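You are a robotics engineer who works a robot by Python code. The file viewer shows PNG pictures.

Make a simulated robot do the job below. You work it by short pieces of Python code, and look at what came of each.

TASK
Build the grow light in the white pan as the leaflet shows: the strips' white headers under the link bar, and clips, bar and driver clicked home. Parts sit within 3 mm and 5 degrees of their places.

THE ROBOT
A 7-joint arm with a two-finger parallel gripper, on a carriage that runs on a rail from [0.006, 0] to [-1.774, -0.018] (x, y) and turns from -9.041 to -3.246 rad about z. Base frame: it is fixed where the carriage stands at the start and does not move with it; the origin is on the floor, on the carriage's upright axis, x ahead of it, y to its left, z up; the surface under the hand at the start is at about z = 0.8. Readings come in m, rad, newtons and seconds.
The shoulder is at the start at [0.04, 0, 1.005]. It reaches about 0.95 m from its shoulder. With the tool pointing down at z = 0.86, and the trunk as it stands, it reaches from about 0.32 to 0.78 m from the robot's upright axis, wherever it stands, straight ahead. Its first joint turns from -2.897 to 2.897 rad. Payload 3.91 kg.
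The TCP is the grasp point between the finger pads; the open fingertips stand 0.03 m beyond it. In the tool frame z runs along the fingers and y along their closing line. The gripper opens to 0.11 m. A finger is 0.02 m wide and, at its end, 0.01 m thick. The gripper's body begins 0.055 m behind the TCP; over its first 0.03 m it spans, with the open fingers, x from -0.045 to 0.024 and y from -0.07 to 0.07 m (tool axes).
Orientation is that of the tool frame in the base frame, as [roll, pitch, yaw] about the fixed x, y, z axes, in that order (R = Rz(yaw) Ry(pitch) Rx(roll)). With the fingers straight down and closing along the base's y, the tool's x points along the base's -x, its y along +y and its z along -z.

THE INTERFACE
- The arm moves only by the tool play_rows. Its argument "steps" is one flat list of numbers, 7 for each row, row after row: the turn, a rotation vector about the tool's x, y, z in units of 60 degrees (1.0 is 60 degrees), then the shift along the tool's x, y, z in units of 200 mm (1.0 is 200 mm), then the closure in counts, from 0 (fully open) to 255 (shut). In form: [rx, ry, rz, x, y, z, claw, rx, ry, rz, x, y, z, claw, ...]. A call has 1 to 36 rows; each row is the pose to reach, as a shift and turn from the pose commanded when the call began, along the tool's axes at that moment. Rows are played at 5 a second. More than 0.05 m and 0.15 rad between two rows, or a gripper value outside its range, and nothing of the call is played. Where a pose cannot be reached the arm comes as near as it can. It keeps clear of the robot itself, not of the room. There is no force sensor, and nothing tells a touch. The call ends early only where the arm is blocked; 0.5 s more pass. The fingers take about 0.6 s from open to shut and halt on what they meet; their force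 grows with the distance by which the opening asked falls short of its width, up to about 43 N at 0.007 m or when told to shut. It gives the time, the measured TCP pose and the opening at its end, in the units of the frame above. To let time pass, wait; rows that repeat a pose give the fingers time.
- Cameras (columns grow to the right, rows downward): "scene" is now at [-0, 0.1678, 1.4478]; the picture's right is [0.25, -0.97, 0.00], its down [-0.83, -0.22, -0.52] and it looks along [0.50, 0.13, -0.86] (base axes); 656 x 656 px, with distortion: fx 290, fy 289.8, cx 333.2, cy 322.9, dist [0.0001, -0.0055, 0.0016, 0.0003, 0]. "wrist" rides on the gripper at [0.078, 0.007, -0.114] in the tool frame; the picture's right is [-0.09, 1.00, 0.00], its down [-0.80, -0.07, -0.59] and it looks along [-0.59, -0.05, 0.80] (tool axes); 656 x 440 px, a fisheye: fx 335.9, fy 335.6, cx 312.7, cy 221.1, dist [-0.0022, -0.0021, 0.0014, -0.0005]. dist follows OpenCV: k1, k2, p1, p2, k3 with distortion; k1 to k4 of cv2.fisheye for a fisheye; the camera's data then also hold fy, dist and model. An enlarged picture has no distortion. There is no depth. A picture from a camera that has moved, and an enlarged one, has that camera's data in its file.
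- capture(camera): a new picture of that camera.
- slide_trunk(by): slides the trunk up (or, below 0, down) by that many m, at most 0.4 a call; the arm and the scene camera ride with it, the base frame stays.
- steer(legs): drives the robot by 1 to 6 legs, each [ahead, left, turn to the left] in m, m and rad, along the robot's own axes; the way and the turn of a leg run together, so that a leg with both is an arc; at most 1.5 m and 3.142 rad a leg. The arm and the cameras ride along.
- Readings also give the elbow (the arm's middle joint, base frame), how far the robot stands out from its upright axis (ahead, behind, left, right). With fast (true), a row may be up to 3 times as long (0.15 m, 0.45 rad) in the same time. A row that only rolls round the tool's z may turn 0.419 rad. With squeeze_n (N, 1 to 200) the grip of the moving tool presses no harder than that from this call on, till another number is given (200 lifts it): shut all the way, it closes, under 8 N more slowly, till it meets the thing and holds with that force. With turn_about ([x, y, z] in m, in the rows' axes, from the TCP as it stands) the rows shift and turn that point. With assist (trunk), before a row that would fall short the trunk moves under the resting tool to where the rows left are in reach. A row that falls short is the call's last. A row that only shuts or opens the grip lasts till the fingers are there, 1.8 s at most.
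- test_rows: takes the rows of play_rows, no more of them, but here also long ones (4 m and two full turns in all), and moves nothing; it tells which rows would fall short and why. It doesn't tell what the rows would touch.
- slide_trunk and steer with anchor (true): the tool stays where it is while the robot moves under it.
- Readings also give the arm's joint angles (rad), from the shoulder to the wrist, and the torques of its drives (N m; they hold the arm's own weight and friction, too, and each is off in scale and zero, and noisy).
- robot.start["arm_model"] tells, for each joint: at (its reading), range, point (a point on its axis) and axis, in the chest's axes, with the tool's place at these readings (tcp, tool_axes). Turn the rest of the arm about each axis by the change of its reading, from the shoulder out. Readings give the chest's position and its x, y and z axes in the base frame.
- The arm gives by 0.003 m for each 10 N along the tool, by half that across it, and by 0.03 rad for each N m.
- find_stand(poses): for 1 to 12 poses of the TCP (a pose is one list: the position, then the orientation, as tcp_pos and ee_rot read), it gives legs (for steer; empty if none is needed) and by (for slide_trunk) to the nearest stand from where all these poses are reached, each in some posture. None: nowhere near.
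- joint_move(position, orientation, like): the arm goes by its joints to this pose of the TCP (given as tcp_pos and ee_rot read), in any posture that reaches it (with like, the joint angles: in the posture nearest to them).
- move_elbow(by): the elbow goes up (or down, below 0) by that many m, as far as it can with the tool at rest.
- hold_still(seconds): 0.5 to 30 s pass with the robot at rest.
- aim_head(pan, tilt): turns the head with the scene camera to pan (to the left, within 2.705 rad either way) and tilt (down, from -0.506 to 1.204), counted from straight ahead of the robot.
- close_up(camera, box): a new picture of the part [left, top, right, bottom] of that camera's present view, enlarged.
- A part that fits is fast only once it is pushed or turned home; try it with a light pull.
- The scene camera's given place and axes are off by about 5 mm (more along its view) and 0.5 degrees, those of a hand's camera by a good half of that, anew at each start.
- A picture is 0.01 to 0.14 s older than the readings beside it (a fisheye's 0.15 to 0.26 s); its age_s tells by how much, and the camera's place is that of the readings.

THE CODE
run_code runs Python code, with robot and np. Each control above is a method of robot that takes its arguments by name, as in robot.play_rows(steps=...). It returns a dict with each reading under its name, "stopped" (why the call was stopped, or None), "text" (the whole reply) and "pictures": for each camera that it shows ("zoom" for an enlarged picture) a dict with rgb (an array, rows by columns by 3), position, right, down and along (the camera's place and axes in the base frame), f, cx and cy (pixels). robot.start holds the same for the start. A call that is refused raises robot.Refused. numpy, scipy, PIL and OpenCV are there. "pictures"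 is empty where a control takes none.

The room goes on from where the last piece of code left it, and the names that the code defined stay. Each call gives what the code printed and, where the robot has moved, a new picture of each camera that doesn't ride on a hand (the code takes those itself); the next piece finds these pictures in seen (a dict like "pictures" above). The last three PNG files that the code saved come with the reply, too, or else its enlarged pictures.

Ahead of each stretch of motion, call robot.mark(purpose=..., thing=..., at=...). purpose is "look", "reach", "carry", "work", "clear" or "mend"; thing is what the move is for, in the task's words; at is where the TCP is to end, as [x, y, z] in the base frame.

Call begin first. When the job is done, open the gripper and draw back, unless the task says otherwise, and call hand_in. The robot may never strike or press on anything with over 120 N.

Request:
begin()

```text
The code runs in /workdir/runs/start0.
t: 0.0
tcp_pos: [0.4276, -0.1449, 1.0376]
ee_rot: [-3.141, 0.0, -3.141]
grip_width: 0.1101
joint angles: [0.216, 0.108, -0.152, 1.953, 0.019, 1.08, -0.377]
joint torques: [-0.78, -11.31, -0.71, -7.89, -0.01, -0.03, 0.05]
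elbow: [0.1166, -0.0216, 1.3822]
trunk travel left (down, up): [-0.45, 0.14]
robot x, y, heading: [-0.0022, 0.0005, -0.001]
stands out: [0.481, 1.985, 0.261, 0.215]
chest position: [-0.0003, 0.0005, 1.006]
chest axes: [[1.0, 0.0, 0.0], [0.0, 1.0, 0.0], [0.0, 0.0, 1.0]]
head pan, tilt: [0.257, 1.028]
at 0 s; pictures: scene
```

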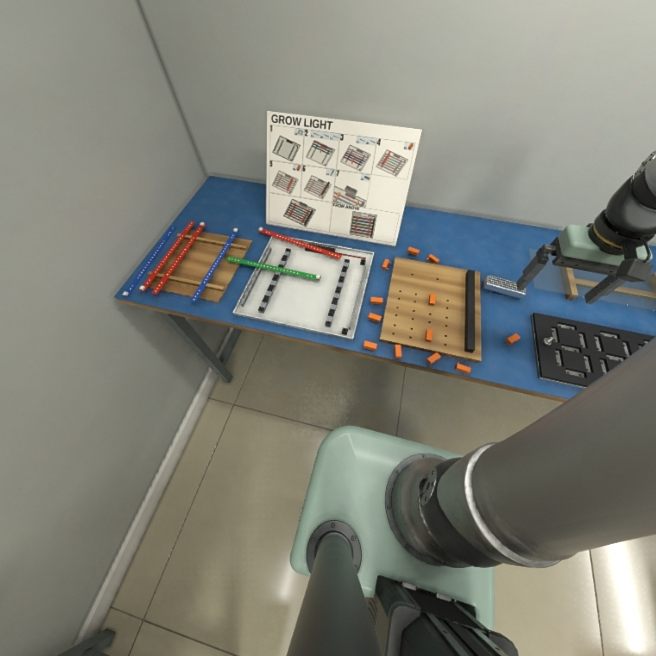

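```python
from PIL import Image
import cv2, json
print(robot.start.keys())
print({k:v for k,v in robot.start.items() if k not in('pictures',)})
def save(p,name):
    Image.fromarray(p['rgb']).save(name)
z=robot.close_up(camera='scene',box=[260,105,425,250])
print(z['text']); print({k:v for k,v in z['pictures']['zoom'].items() if k!='rgb'}, z['pictures']['zoom']['rgb'].shape)
save(z['pictures']['zoom'],'leaf.png')
z=robot.close_up(camera='scene',box=[225,215,385,345]);save(z['pictures']['zoom'],'pan.png')
z=robot.close_up(camera='scene',box=[355,235,545,385]);save(z['pictures']['zoom'],'right.png')
```

```text
dict_keys(['stopped', 'text', 't', 'tcp_pos', 'ee_rot', 'grip_width', 'joint angles', 'joint torques', 'elbow', 'trunk travel left (down, up)', 'robot x, y, heading', 'stands out', 'chest position', 'chest axes', 'head pan, tilt', 'pictures', 'arm_model'])
{'stopped': None, 'text': 't: 0.0\ntcp_pos: [0.4276, -0.1449, 1.0376]\nee_rot: [-3.141, 0.0, -3.141]\ngrip_width: 0.1101\njoint angles: [0.216, 0.108, -0.152, 1.953, 0.019, 1.08, -0.377]\njoint torques: [-0.78, -11.31, -0.71, -7.89, -0.01, -0.03, 0.05]\nelbow: [0.1166, -0.0216, 1.3822]\ntrunk travel left (down, up): [-0.45, 0.14]\nrobot x, y, heading: [-0.0022, 0.0005, -0.001]\nstands out: [0.481, 1.985, 0.261, 0.215]\nchest position: [-0.0003, 0.0005, 1.006]\nchest axes: [[1.0, 0.0, 0.0], [0.0, 1.0, 0.0], [0.0, 0.0, 1.0]]\nhead pan, tilt: [0.257, 1.028]', 't': 0.0, 'tcp_pos': [0.4276, -0.1449, 1.0376], 'ee_rot': [-3.141, 0.0, -3.141], 'grip_width': 0.1101, 'joint angles': [0.216, 0.108, -0.152, 1.953, 0.019, 1.08, -0.377], 'joint torques': [-0.78, -11.31, -0.71, -7.89, -0.01, -0.03, 0.05], 'elbow': [0.1166, -0.0216, 1.3822], 'trunk travel left (down, up)': [-0.45, 0.14], 'robot x, y, heading': [-0.0022, 0.0005,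 -0.001], 'stands out': [0.481, 1.985, 0.261, 0.215], 'chest position': [-0.0003, 0.0005, 1.006], 'chest axes': [[1.0, 0.0, 0.0], [0.0, 1.0, 0.0], [0.0, 0.0, 1.0]], 'head pan, tilt': [0.257, 1.028], 'arm_model': {'at': [0.21694, 0.10891, -0.15132, 1.95355, 0.01868, 1.08036, -0.37647], 'range': [[-2.86234, 2.86234], [-1.46608, 2.05949], [-2.56563, 2.56563], [0.03491, 2.56563], [-2.86234, 2.86234], [-2.00713, 2.00713], [-3.00197, 3.00197]], 'point': [[0.04, 0.0, -0.16], [0.04, 0.0, 0.0], [0.0521, -0.0027, 0.1133], [0.1154, -0.0225, 0.3737], [0.2267, -0.0657, 0.3528], [0.4276, -0.145, 0.2375], [0.4276, -0.145, 0.1675]], 'axis': [[0.0, 0.0, -1.0], [0.2152, 0.9766, 0.0], [0.1062, -0.0234, 0.9941], [0.3592, 0.9331, -0.0164], [0.8205, -0.3241, -0.471], [0.3674, 0.93, 0.0001], [0.0002, 0.0001, -1.0]], 'slides': [False, False, False, False, False, False, False], 'tcp': [0.4276, -0.145, 0.0325], 'tool_axes': [[-1.0, -0.0002, -0.0002], [-0.0002, 1.0, 0.0001], [0.0002, 0.0001, -1.0]]}}
3.96 times; it has an f, cx and cy of its own
{'position': array([-0.    ,  0.1678,  1.4478]), 'right': array([ 0.2543, -0.9671,  0.    ]), 'down': array([-0.8278, -0.2177, -0.517 ]), 'along': array([ 0.5   ,  0.1315, -0.856 ]), 'f': 1147.0, 'cx': 291.2, 'cy': 906.2, 'age_s': 0.035} (656, 656, 3)
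at 0 s; pictures: leaf.png, pan.png, right.png
```

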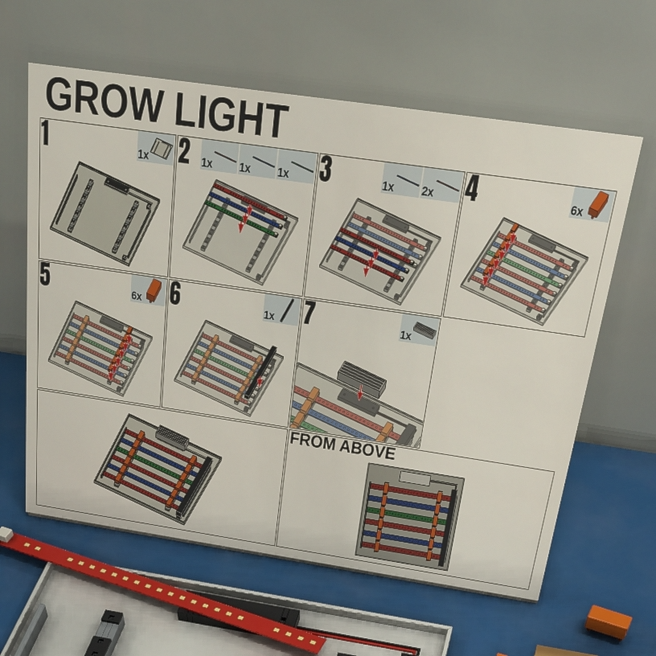

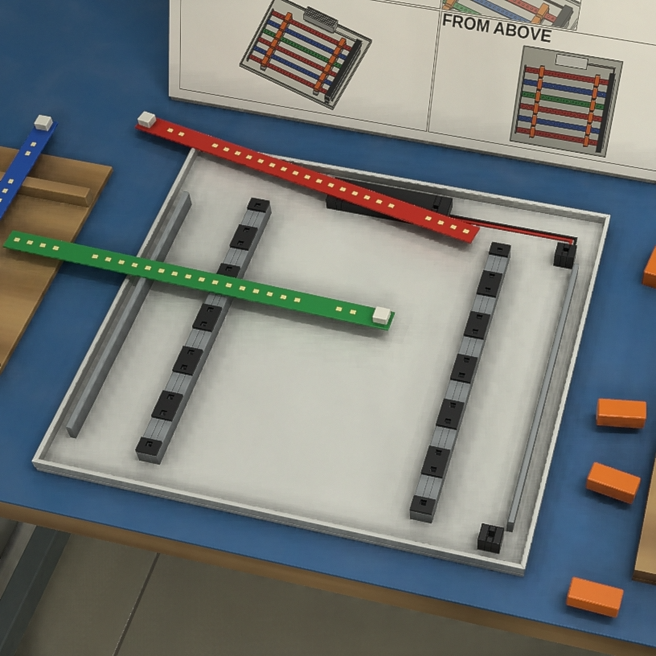

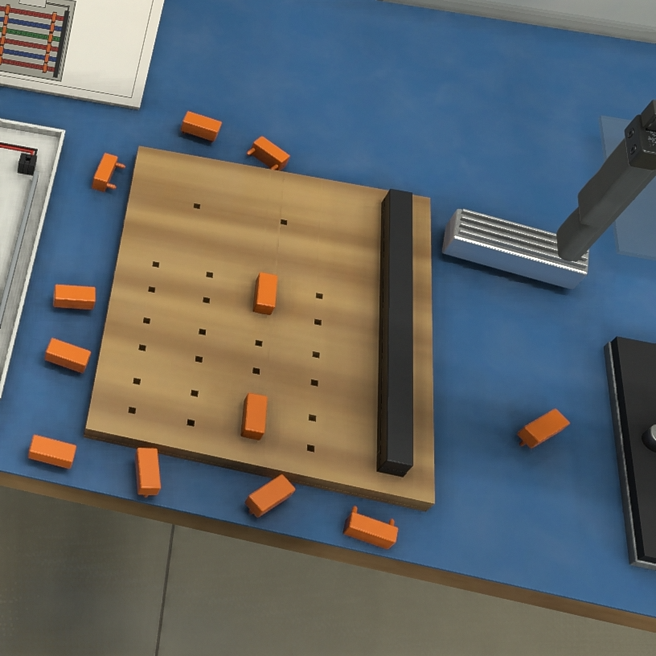

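```python
def zoom(box,name,cam='scene',up=1):
    z=robot.close_up(camera=cam,box=box)
    p=z['pictures']['zoom']
    im=Image.fromarray(p['rgb'])
    if up!=1: im=im.resize((int(im.width*up),int(im.height*up)),Image.LANCZOS)
    im.save(name)
    return p
a=zoom([265,125,345,205],'l1.png',up=1.6)
a=zoom([335,130,420,215],'l2.png',up=1.6)
a=zoom([275,190,385,245],'l3.png',up=2)
```

```text
at 0 s; pictures: l1.png, l2.png, l3.png
```

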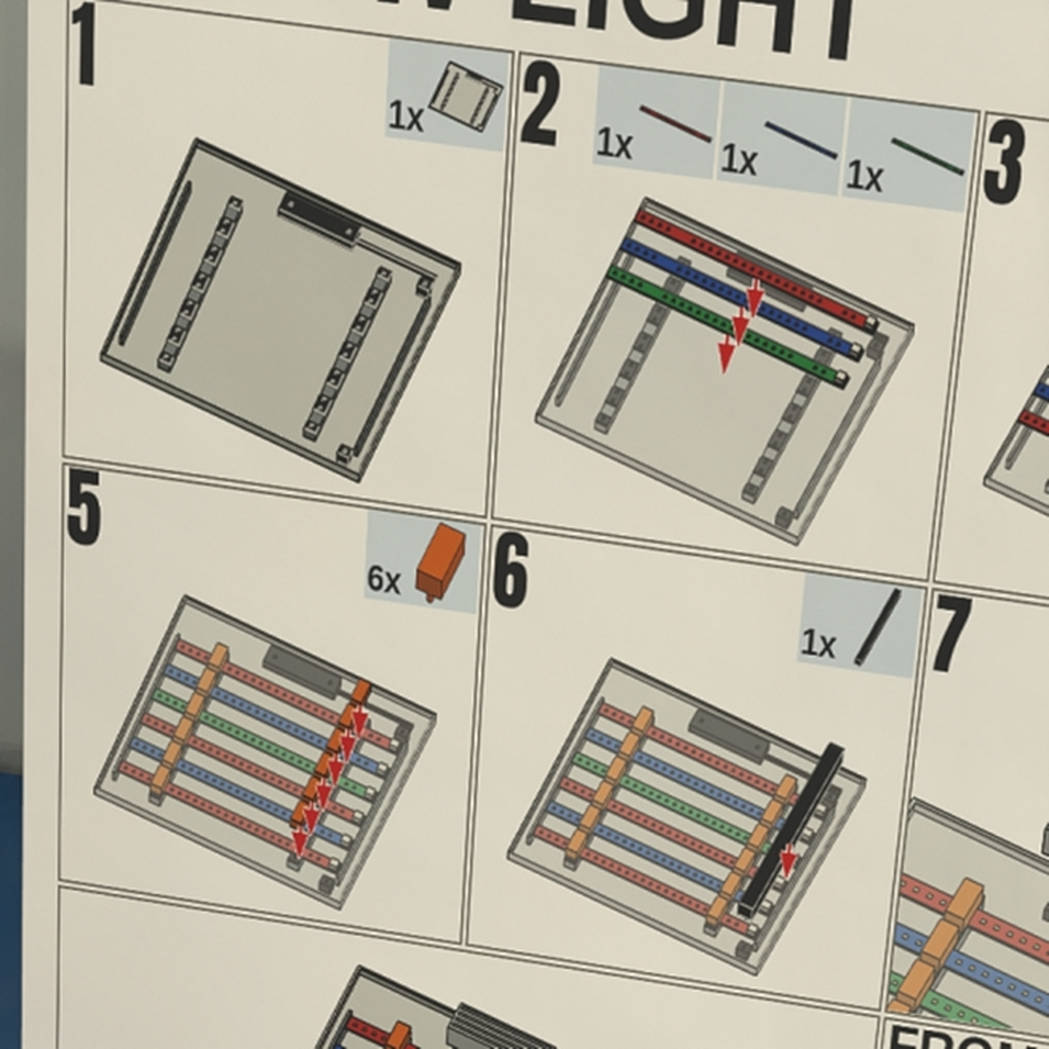

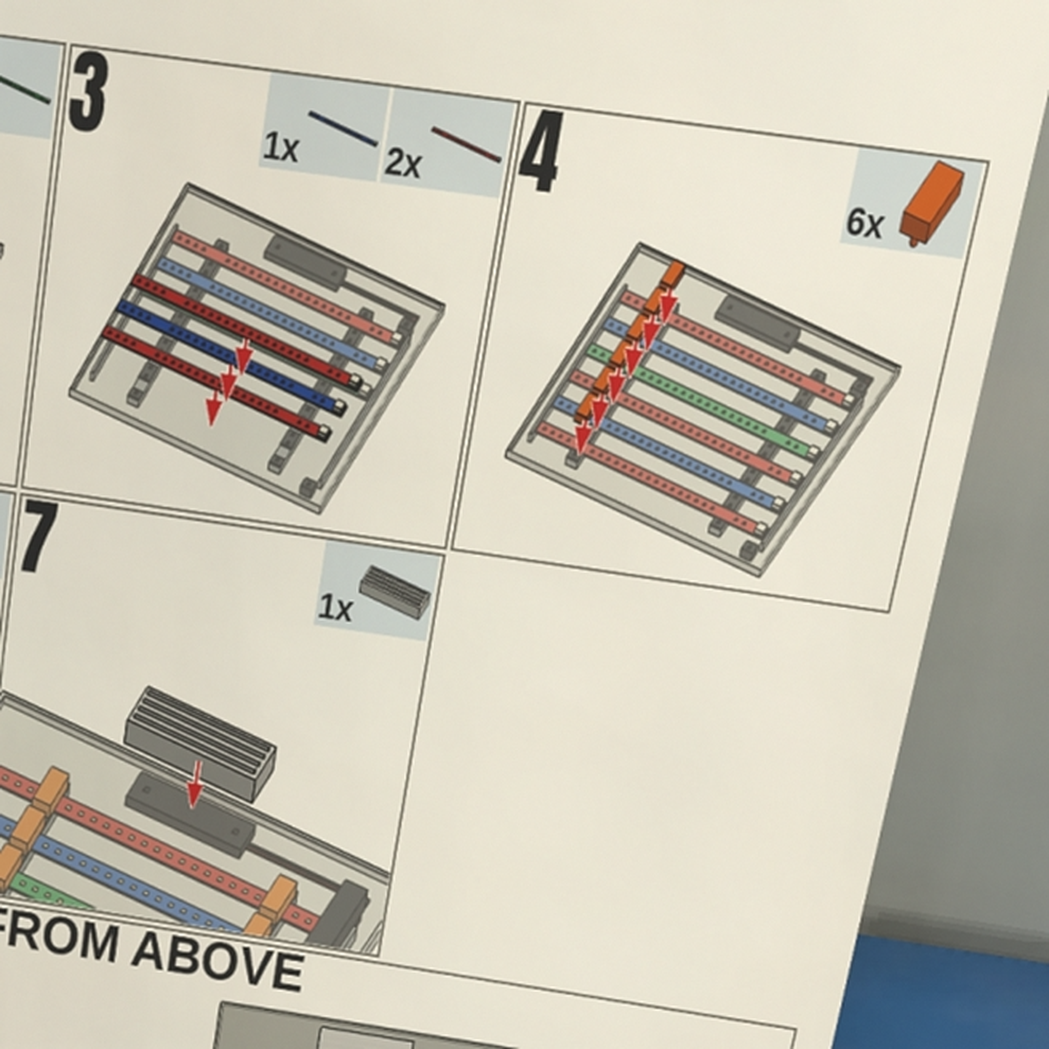

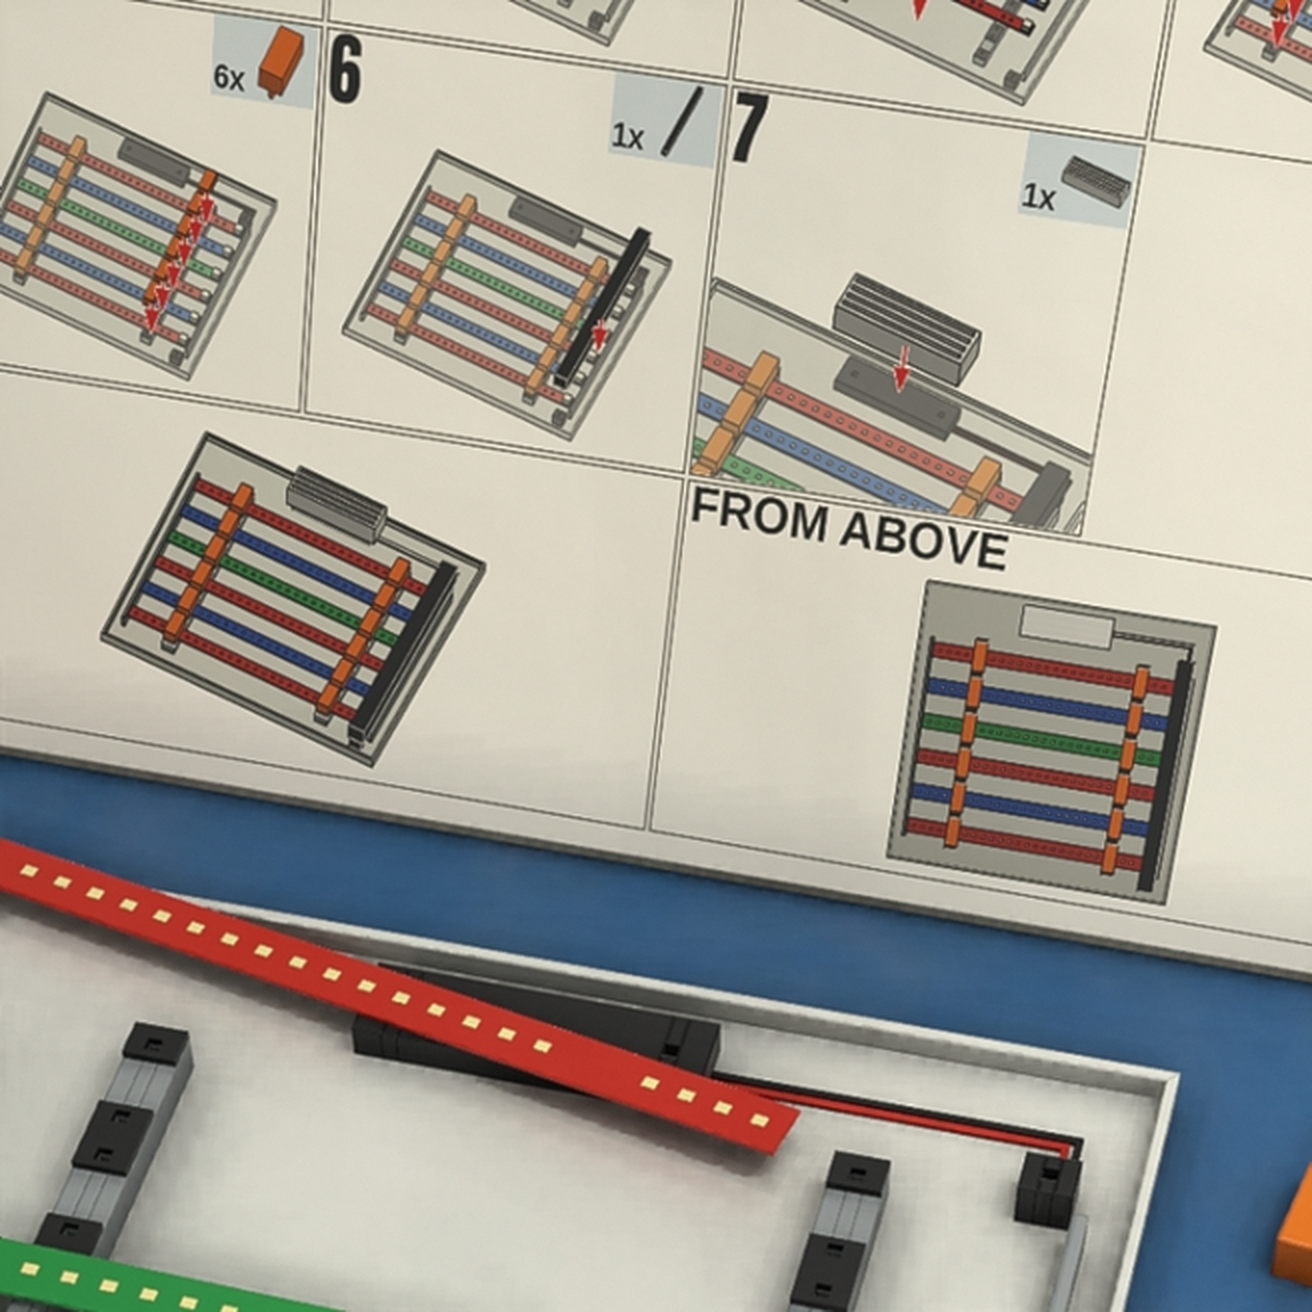

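```python
a=zoom([110,205,260,315],'s1.png',up=1.6)
a=zoom([225,225,325,325],'s2.png',up=1.6)
a=zoom([300,245,400,345],'s3.png',up=1.6)
```

```text
at 0 s; pictures: s1.png, s2.png, s3.png
```

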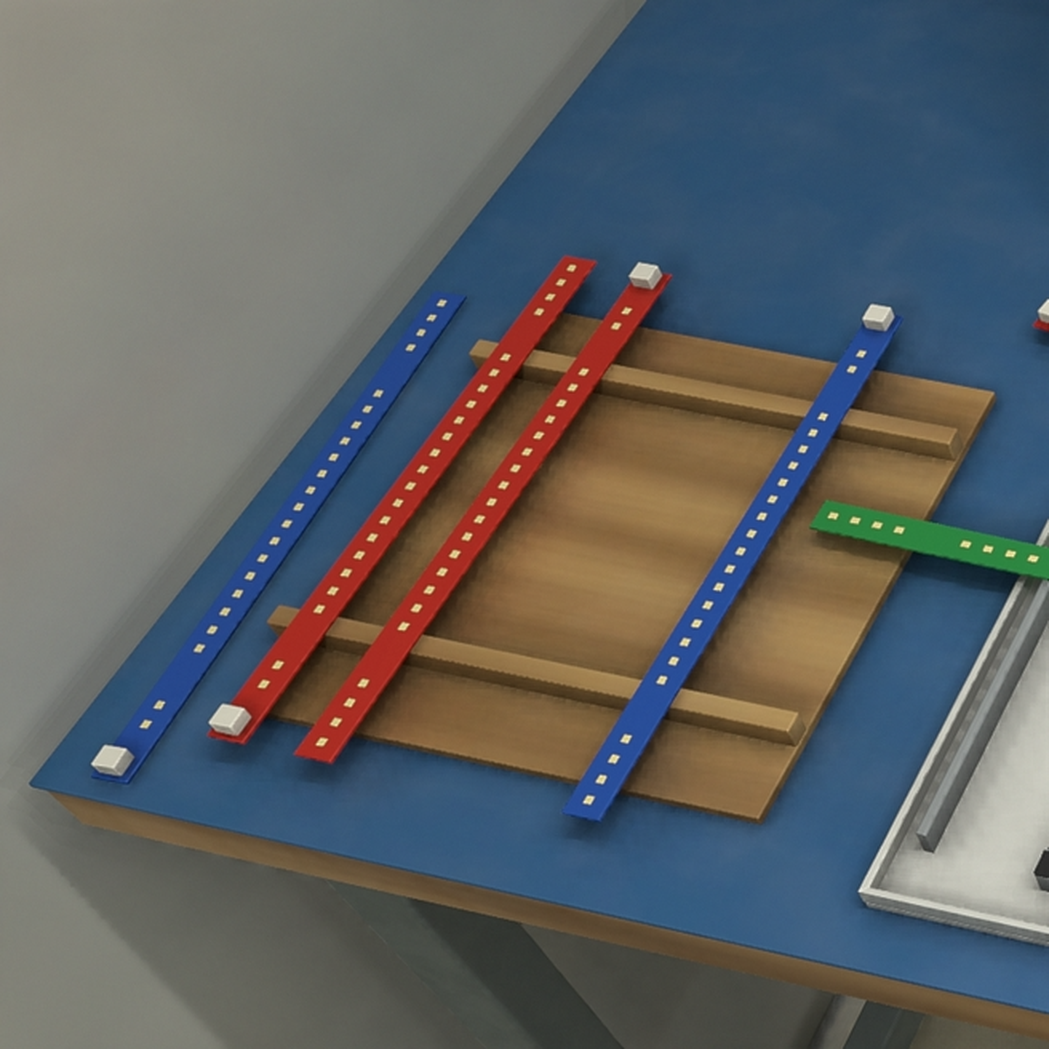

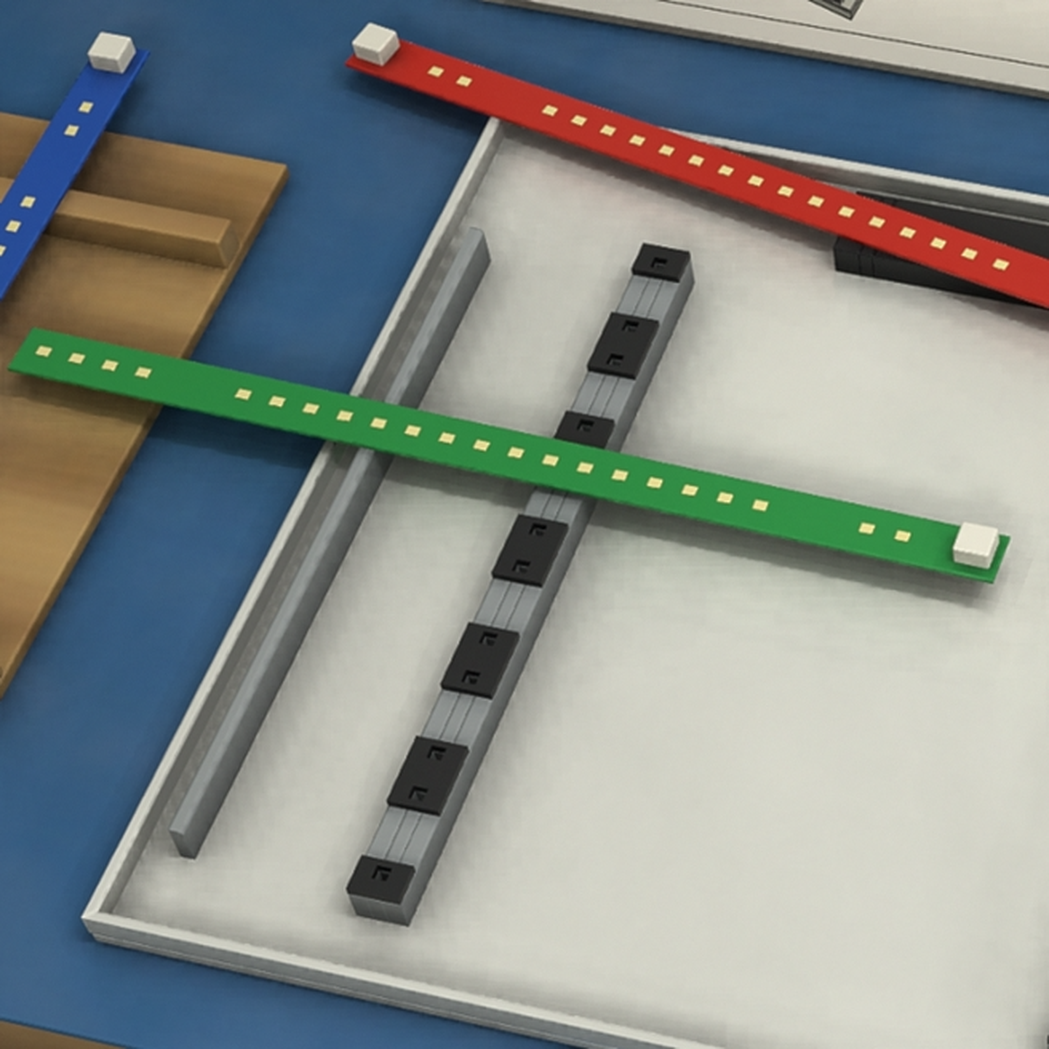

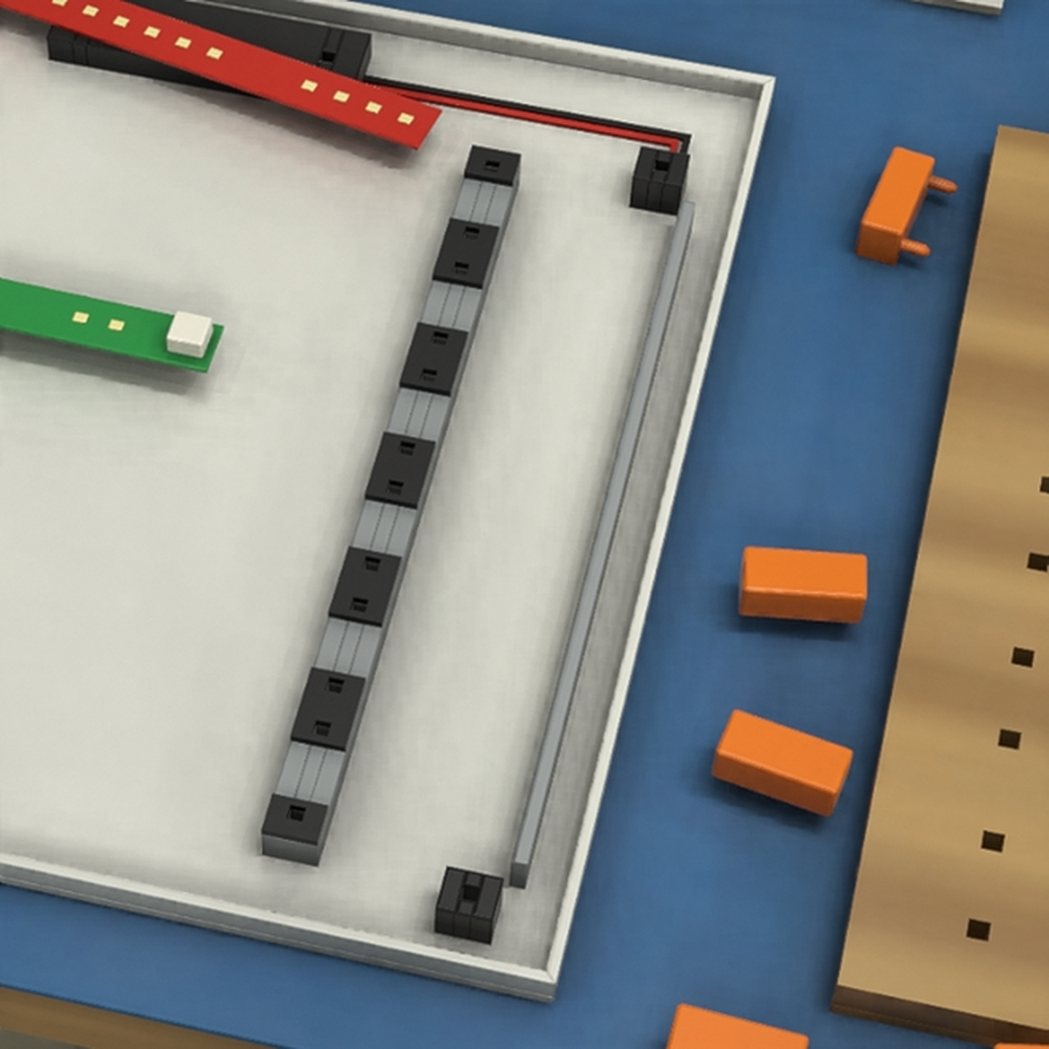

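```python
a=zoom([375,235,450,310],'c1.png',up=1.6)
a=zoom([355,290,445,380],'c2.png',up=1.6)
a=zoom([440,270,545,380],'c3.png',up=1.6)
```

```text
at 0 s; pictures: c1.png, c2.png, c3.png
```

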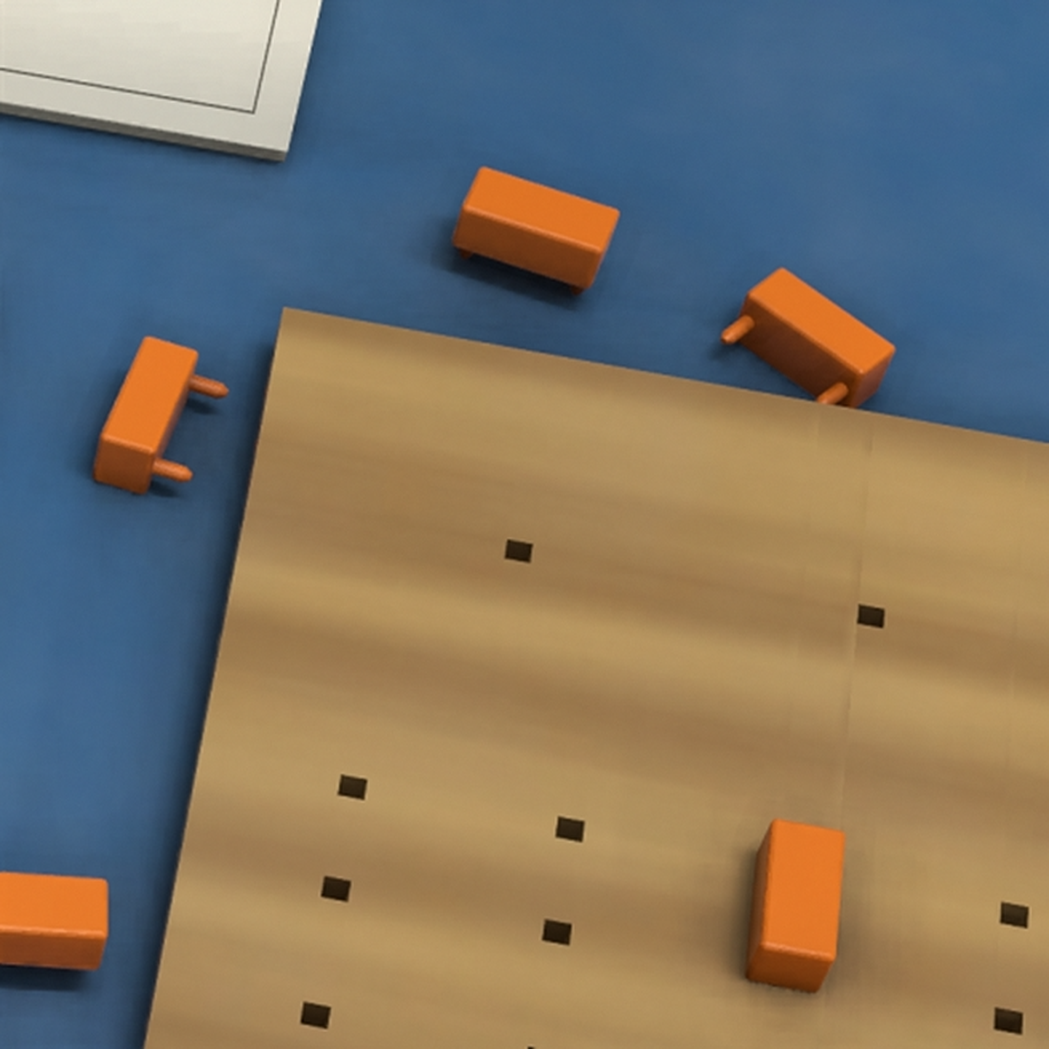

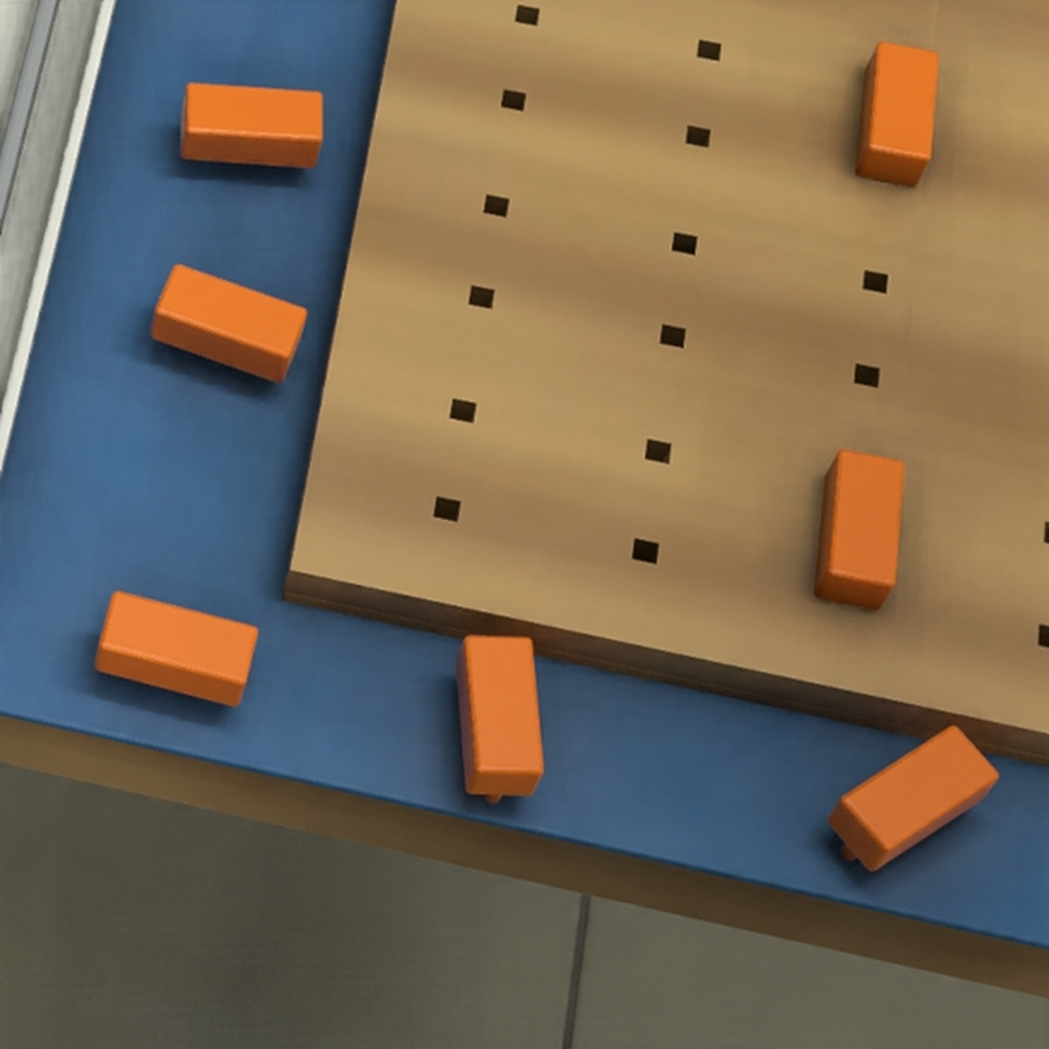

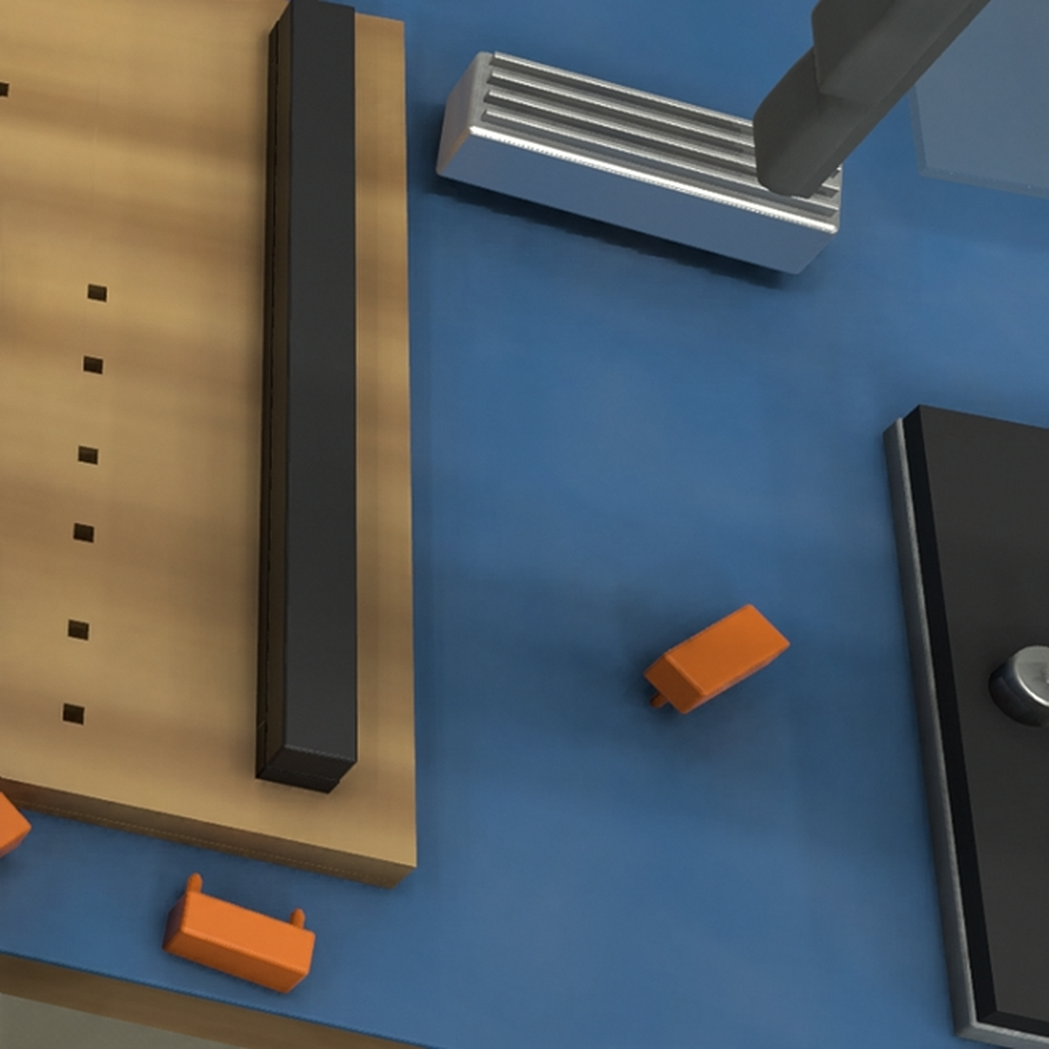

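```python
w=robot.capture(camera='wrist')
pw=w['pictures']['wrist']
print({k:v for k,v in pw.items() if k!='rgb'})
Image.fromarray(pw['rgb']).resize((1312,880),Image.LANCZOS).save('w.png')
a=zoom([470,220,656,400],'c4.png',up=1.4)
sc=robot.start['pictures']['scene']
print({k:v for k,v in sc.items() if k!='rgb'})
```

```text
{'position': array([ 0.3498, -0.1383,  1.1519]), 'right': array([8.800e-02, 9.961e-01, 5.000e-04]), 'down': array([ 0.8001, -0.0709,  0.5956]), 'along': array([ 0.5934, -0.052 , -0.8032]), 'f': 335.9, 'cx': 312.7, 'cy': 221.1, 'fy': 335.6, 'dist': array([-0.0022, -0.0021,  0.0014, -0.0005]), 'model': 'fisheye', 'age_s': 0.208}
{'position': array([-0.    ,  0.1678,  1.4478]), 'right': array([ 0.2543, -0.9671,  0.    ]), 'down': array([-0.8278, -0.2177, -0.517 ]), 'along': array([ 0.5   ,  0.1315, -0.856 ]), 'f': 290.0, 'cx': 333.2, 'cy': 322.9, 'fy': 289.8, 'dist': array([ 0.0001, -0.0055,  0.0016,  0.0003,  0.    ]), 'model': 'radial', 'age_s': 0.035}
at 0 s; pictures: w.png, c4.png
```

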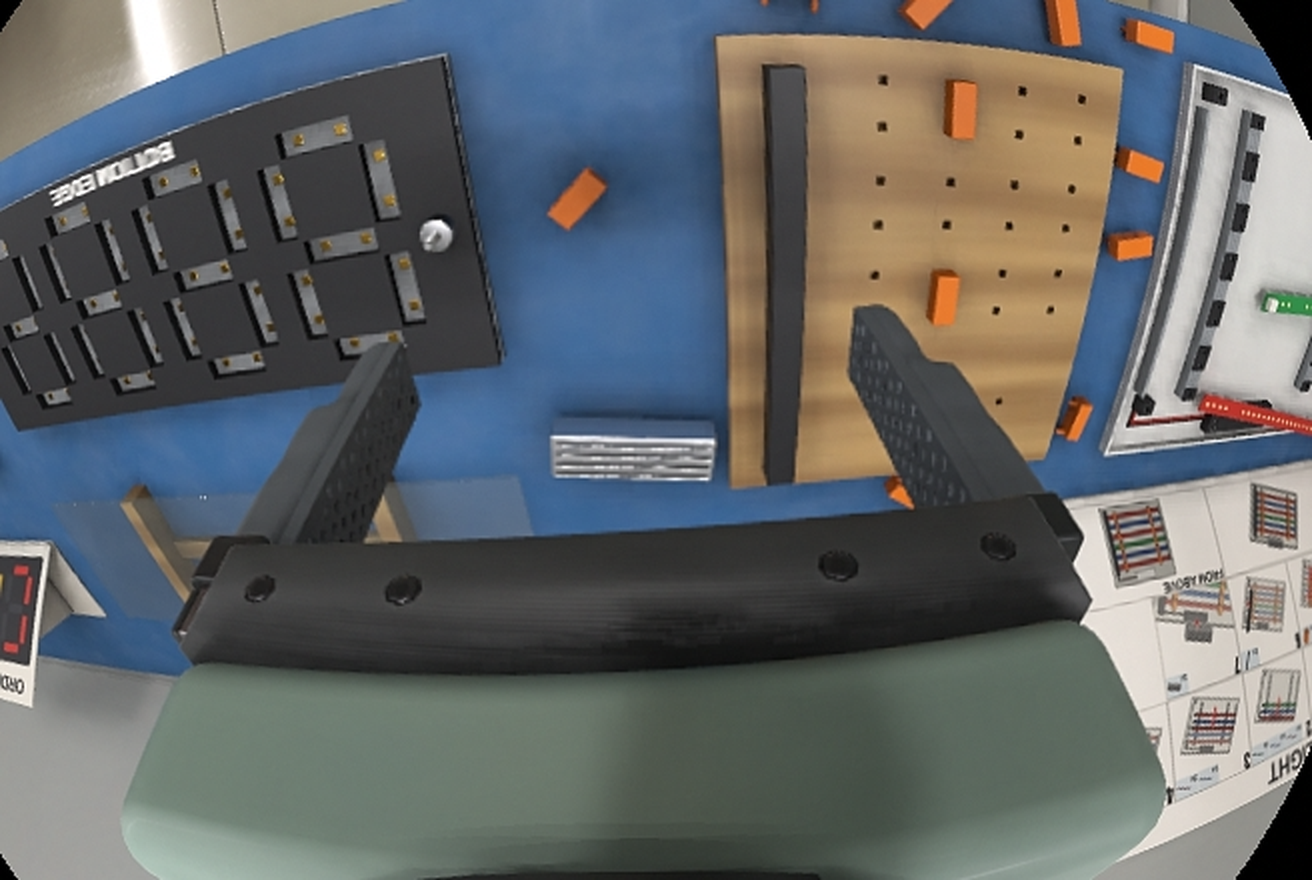

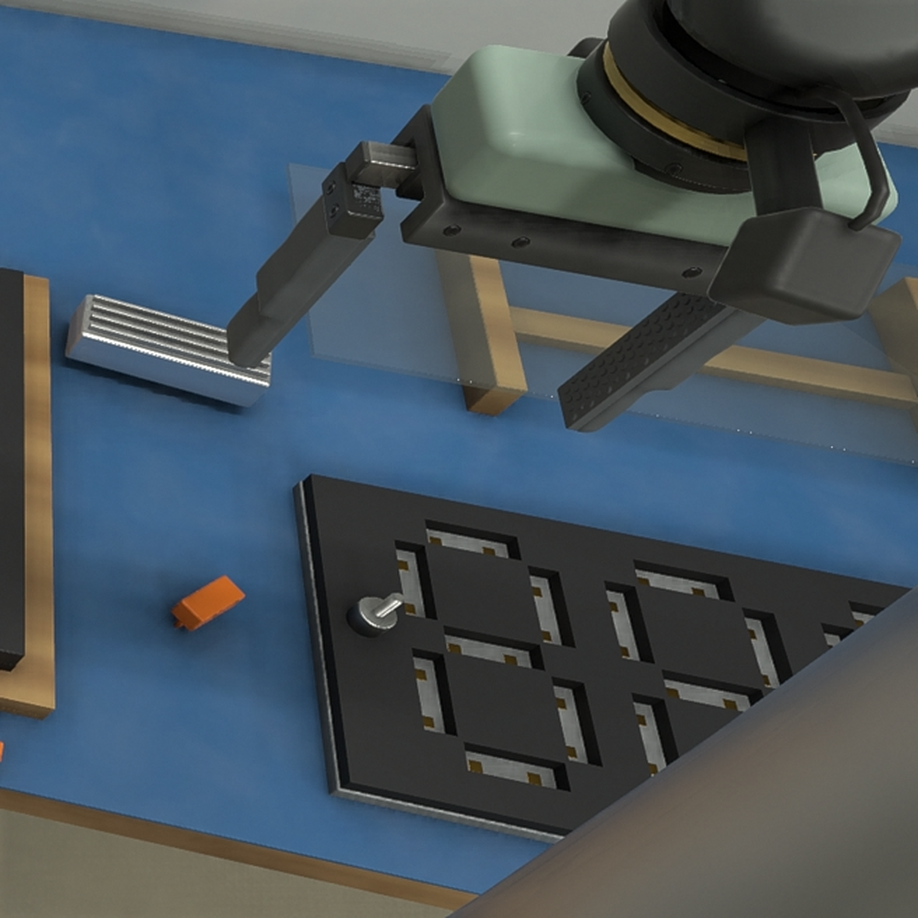

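```python
from scipy.spatial.transform import Rotation as Rot
from scipy.optimize import least_squares
import pickle
def camR(p): return np.array([p['right'],p['down'],p['along']]).T  # cam->base
def norm_pts(p,uv):
    uv=np.array(uv,float).reshape(-1,1,2)
    K=np.array([[p['f'],0,p['cx']],[0,p.get('fy',p['f']),p['cy']],[0,0,1]])
    if 'model' not in p or p.get('dist') is None:
        return np.c_[(uv[:,0,0]-p['cx'])/p['f'],(uv[:,0,1]-p['cy'])/p['f']]
    if p['model']=='fisheye': return cv2.fisheye.undistortPoints(uv,K,np.array(p['dist'])).reshape(-1,2)
    return cv2.undistortPoints(uv,K,np.array(p['dist'])).reshape(-1,2)
def rays(p,uv):
    n=norm_pts(p,uv); d=np.c_[n,np.ones(len(n))]@camR(p).T
    return d/np.linalg.norm(d,axis=1,keepdims=True)
def onz(p,uv,z):
    d=rays(p,uv); t=(z-p['position'][2])/d[:,2]
    r=p['position']+d*t[:,None]
    return r[0] if np.ndim(uv)==1 else r
def proj(p,X):
    X=np.array(X,float); one=X.ndim==1
    c=(X.reshape(-1,3)-p['position'])@camR(p)
    K=np.array([[p['f'],0,p['cx']],[0,p.get('fy',p['f']),p['cy']],[0,0,1]])
    if 'model' not in p: r=c[:,:2]/c[:,2:]*p['f']+[p['cx'],p['cy']]
    elif p['model']=='fisheye': r=cv2.fisheye.projectPoints(c.reshape(-1,1,3),np.zeros(3),np.zeros(3),K,np.array(p['dist']))[0].reshape(-1,2)
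    else: r=cv2.projectPoints(c,np.zeros(3),np.zeros(3),K,np.array(p['dist']))[0].reshape(-1,2)
    return r[0] if one else r
def tri(obs):
    A=np.zeros((3,3));b=np.zeros(3)
    L=[]
    for p,uv in obs:
        d=rays(p,uv)[0];M=np.eye(3)-np.outer(d,d);A+=M;b+=M@p['position'];L.append((M,p['position']))
    X=np.linalg.solve(A,b)
    return X,[np.linalg.norm(M@(X-o)) for M,o in L]
sb=zoom([375,250,495,370],'b_s.png',up=1.5)
wb=zoom([400,10,570,210],'b_w.png',cam='wrist',up=1.5)
print({k:v for k,v in wb.items() if k!='rgb'},wb['rgb'].shape)
print({k:v for k,v in sb.items() if k!='rgb'})
```

```text
{'position': array([ 0.3498, -0.1383,  1.1519]), 'right': array([8.800e-02, 9.961e-01, 5.000e-04]), 'down': array([ 0.8001, -0.0709,  0.5956]), 'along': array([ 0.5934, -0.052 , -0.8032]), 'f': 696.2, 'cx': -178.6, 'cy': 679.5, 'age_s': 0.208} (656, 656, 3)
{'position': array([-0.    ,  0.1678,  1.4478]), 'right': array([ 0.2543, -0.9671,  0.    ]), 'down': array([-0.8278, -0.2177, -0.517 ]), 'along': array([ 0.5   ,  0.1315, -0.856 ]), 'f': 1581.8, 'cx': -227.8, 'cy': 399.2, 'age_s': 0.035}
at 0 s; pictures: b_s.png, b_w.png
```

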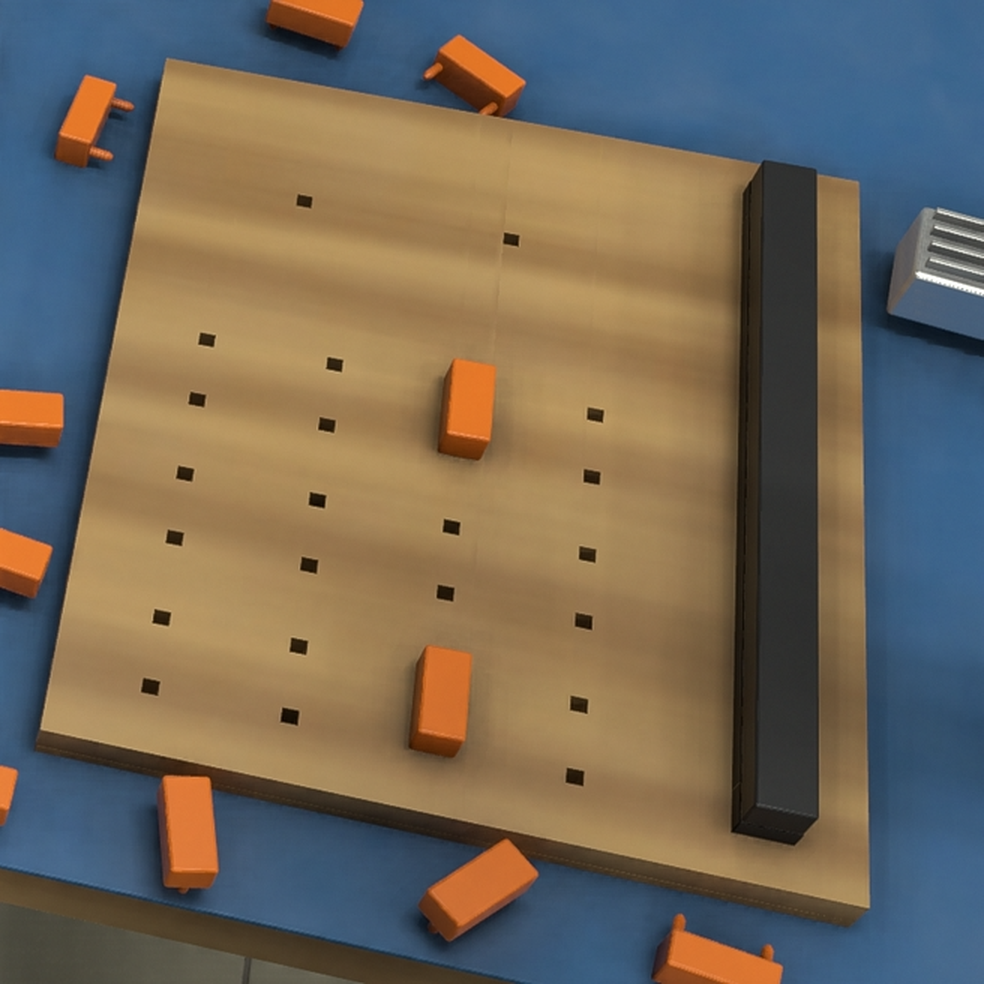

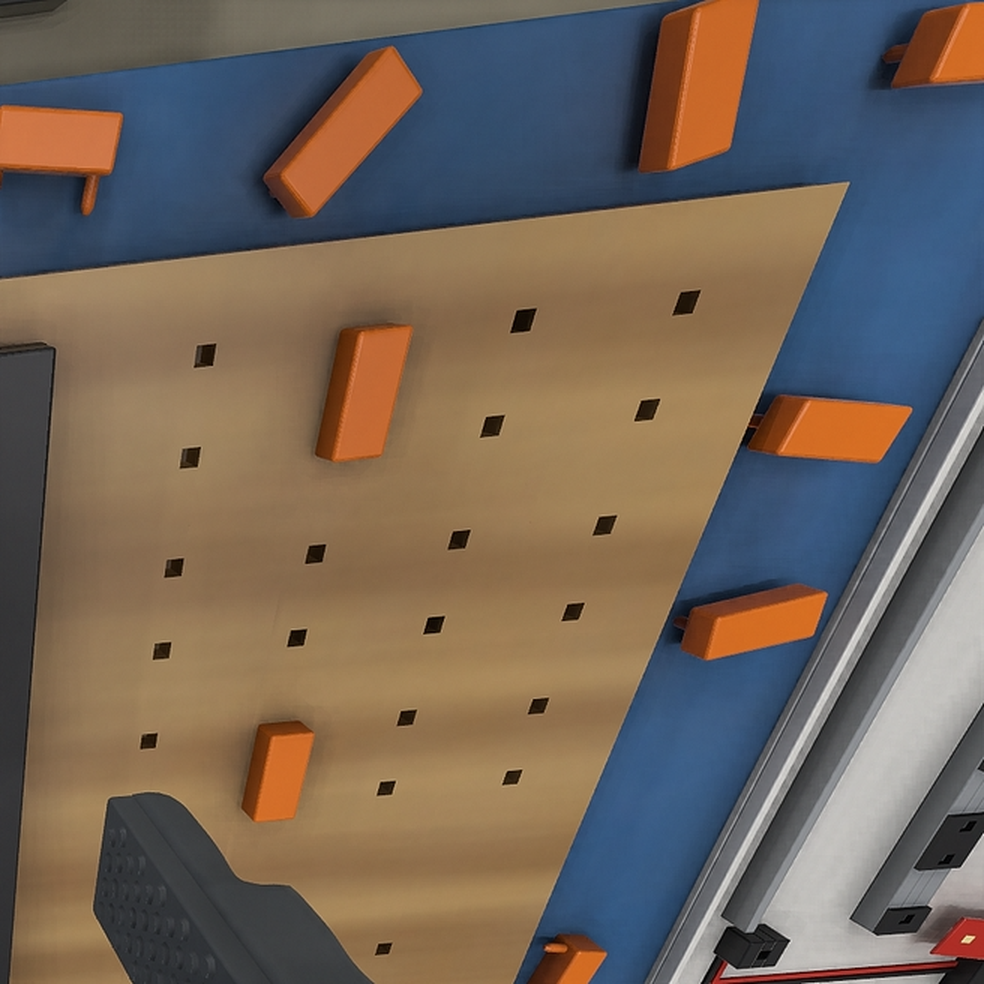

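```python
def dn(uv,up): return (np.array(uv,float)+0.5)/up-0.5
def blob(p,uv,r=12,dark=True):
    g=p['rgb'].astype(float).mean(2)
    u,v=int(round(uv[0])),int(round(uv[1]))
    w=g[max(v-r,0):v+r+1,max(u-r,0):u+r+1]
    bg=np.median(w); 
    fg=np.percentile(w,3) if dark else np.percentile(w,98)
    a=np.clip((w-bg)/(fg-bg),0,1); a=np.clip((a-0.25)/0.35,0,1)
    yy,xx=np.mgrid[:w.shape[0],:w.shape[1]]
    return np.array([(a*xx).sum()/a.sum()+max(u-r,0),(a*yy).sum()/a.sum()+max(v-r,0)])
S={'a0':(150,687),'a1':(161,617),'a2':(174,538),'a3':(185,473),'a4':(197,399),'a5':(207,340),
'b0':(290,716),'b1':(299,646),'b2':(309,565),'b3':(317,500),'b4':(327,425),'b5':(334,364),
'c2':(445,593),'c3':(451,527),'d0':(575,777),'d1':(579,705),'d2':(583,621),'d3':(587,554),'d4':(591,477),'e0':(304,201)}
W={'a0':(686,302),'a1':(647,410),'a2':(604,525),'a3':(573,611),'a4':(538,706),'a5':(512,777),
'b0':(523,320),'b1':(492,426),'b2':(459,539),'b3':(434,625),'b4':(406,718),'b5':(386,788),
'c2':(315,553),'c3':(297,637),'d0':(205,355),'d1':(190,458),'d2':(174,568),'d3':(162,651),'d4':(149,741),'e0':(383,949)}
for k in S:
    X,e=tri([(sb,blob(sb,dn(S[k],1.5))),(wb,blob(wb,dn(W[k],1.5),r=14))])
    print(k,X.round(4),np.round(e,4))
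```

```text
a0 [0.3822 0.1133 0.8125] [0.003 0.003]
a1 [0.4073 0.1135 0.8128] [0.0028 0.0028]
a2 [0.4374 0.1137 0.8131] [0.0026 0.0026]
a3 [0.4624 0.1139 0.8134] [0.0025 0.0025]
a4 [0.4924 0.1142 0.8137] [0.0023 0.0023]
a5 [0.5175 0.1144 0.814 ] [0.0022 0.0022]
b0 [0.3824 0.0709 0.813 ] [0.003 0.003]
b1 [0.4075 0.0711 0.8133] [0.0028 0.0028]
b2 [0.4375 0.0713 0.8138] [0.0026 0.0026]
b3 [0.4624 0.0715 0.814 ] [0.0025 0.0025]
b4 [0.4925 0.0718 0.8143] [0.0023 0.0023]
b5 [0.5175 0.072  0.8146] [0.0021 0.0021]
c2 [0.4376 0.0291 0.8143] [0.0027 0.0027]
c3 [0.4625 0.0293 0.8147] [0.0025 0.0025]
d0 [ 0.3828 -0.0135  0.8139] [0.0031 0.0031]
d1 [ 0.4078 -0.0133  0.8144] [0.0029 0.0029]
d2 [ 0.4377 -0.0131  0.815 ] [0.0027 0.0027]
d3 [ 0.4626 -0.0128  0.8153] [0.0025 0.0025]
d4 [ 0.4925 -0.0125  0.8158] [0.0023 0.0023]
e0 [0.5851 0.0898 0.8148] [0.0017 0.0017]
at 0 s; pictures: none, as the robot has not moved
```

```python
def ortho(ps,xr,yr,z,res=0.0005,grid=0.05,name=None):
    # picture: up = +x, left = +y
    xs=np.arange(xr[1],xr[0],-res); ys=np.arange(yr[1],yr[0],-res)
    YY,XX=np.meshgrid(ys,xs)
    P=np.c_[XX.ravel(),YY.ravel(),np.full(XX.size,z)]
    out=np.zeros(XX.shape+(3,),np.uint8)
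    for p in ps:
        uv=proj(p,P).reshape(XX.shape+(2,)).astype(np.float32)
        h,w=p['rgb'].shape[:2]
        m=(uv[...,0]>=0)&(uv[...,0]<w-1)&(uv[...,1]>=0)&(uv[...,1]<h-1)
        r=cv2.remap(p['rgb'],uv[...,0],uv[...,1],cv2.INTER_CUBIC)
        out[m]=r[m]
    raw=out.copy()
    if grid:
        for x in np.arange(np.ceil(xr[0]/grid)*grid,xr[1],grid):
            v=int(round((xr[1]-x)/res)); 
            ov=out.copy();cv2.line(ov,(0,v),(out.shape[1],v),(255,255,0),1);out=cv2.addWeighted(ov,0.4,out,0.6,0)
            cv2.putText(out,'%.3f'%x,(2,v-2),0,0.45,(255,255,0),1)
        for y in np.arange(np.ceil(yr[0]/grid)*grid,yr[1],grid):
            u=int(round((yr[1]-y)/res))
            ov=out.copy();cv2.line(ov,(u,0),(u,out.shape[0]),(255,255,0),1);out=cv2.addWeighted(ov,0.4,out,0.6,0)
            cv2.putText(out,'%.3f'%y,(u+2,12),0,0.45,(255,255,0),1)
    if name: Image.fromarray(out).save(name)
    return raw
tiles=[]
for u in range(100,560,100):
    for v in (190,290):
        tiles.append(robot.close_up(camera='scene',box=[u-5,v-5,u+105,v+105])['pictures']['zoom'])
tiles0=tiles
ortho(tiles,(0.30,0.80),(0.1,0.85),0.818,name='o1.png');
ortho(tiles,(0.30,0.80),(-0.3,0.25),0.818,name='o2.png');
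```

```text
at 0 s; pictures: o1.png, o2.png
```

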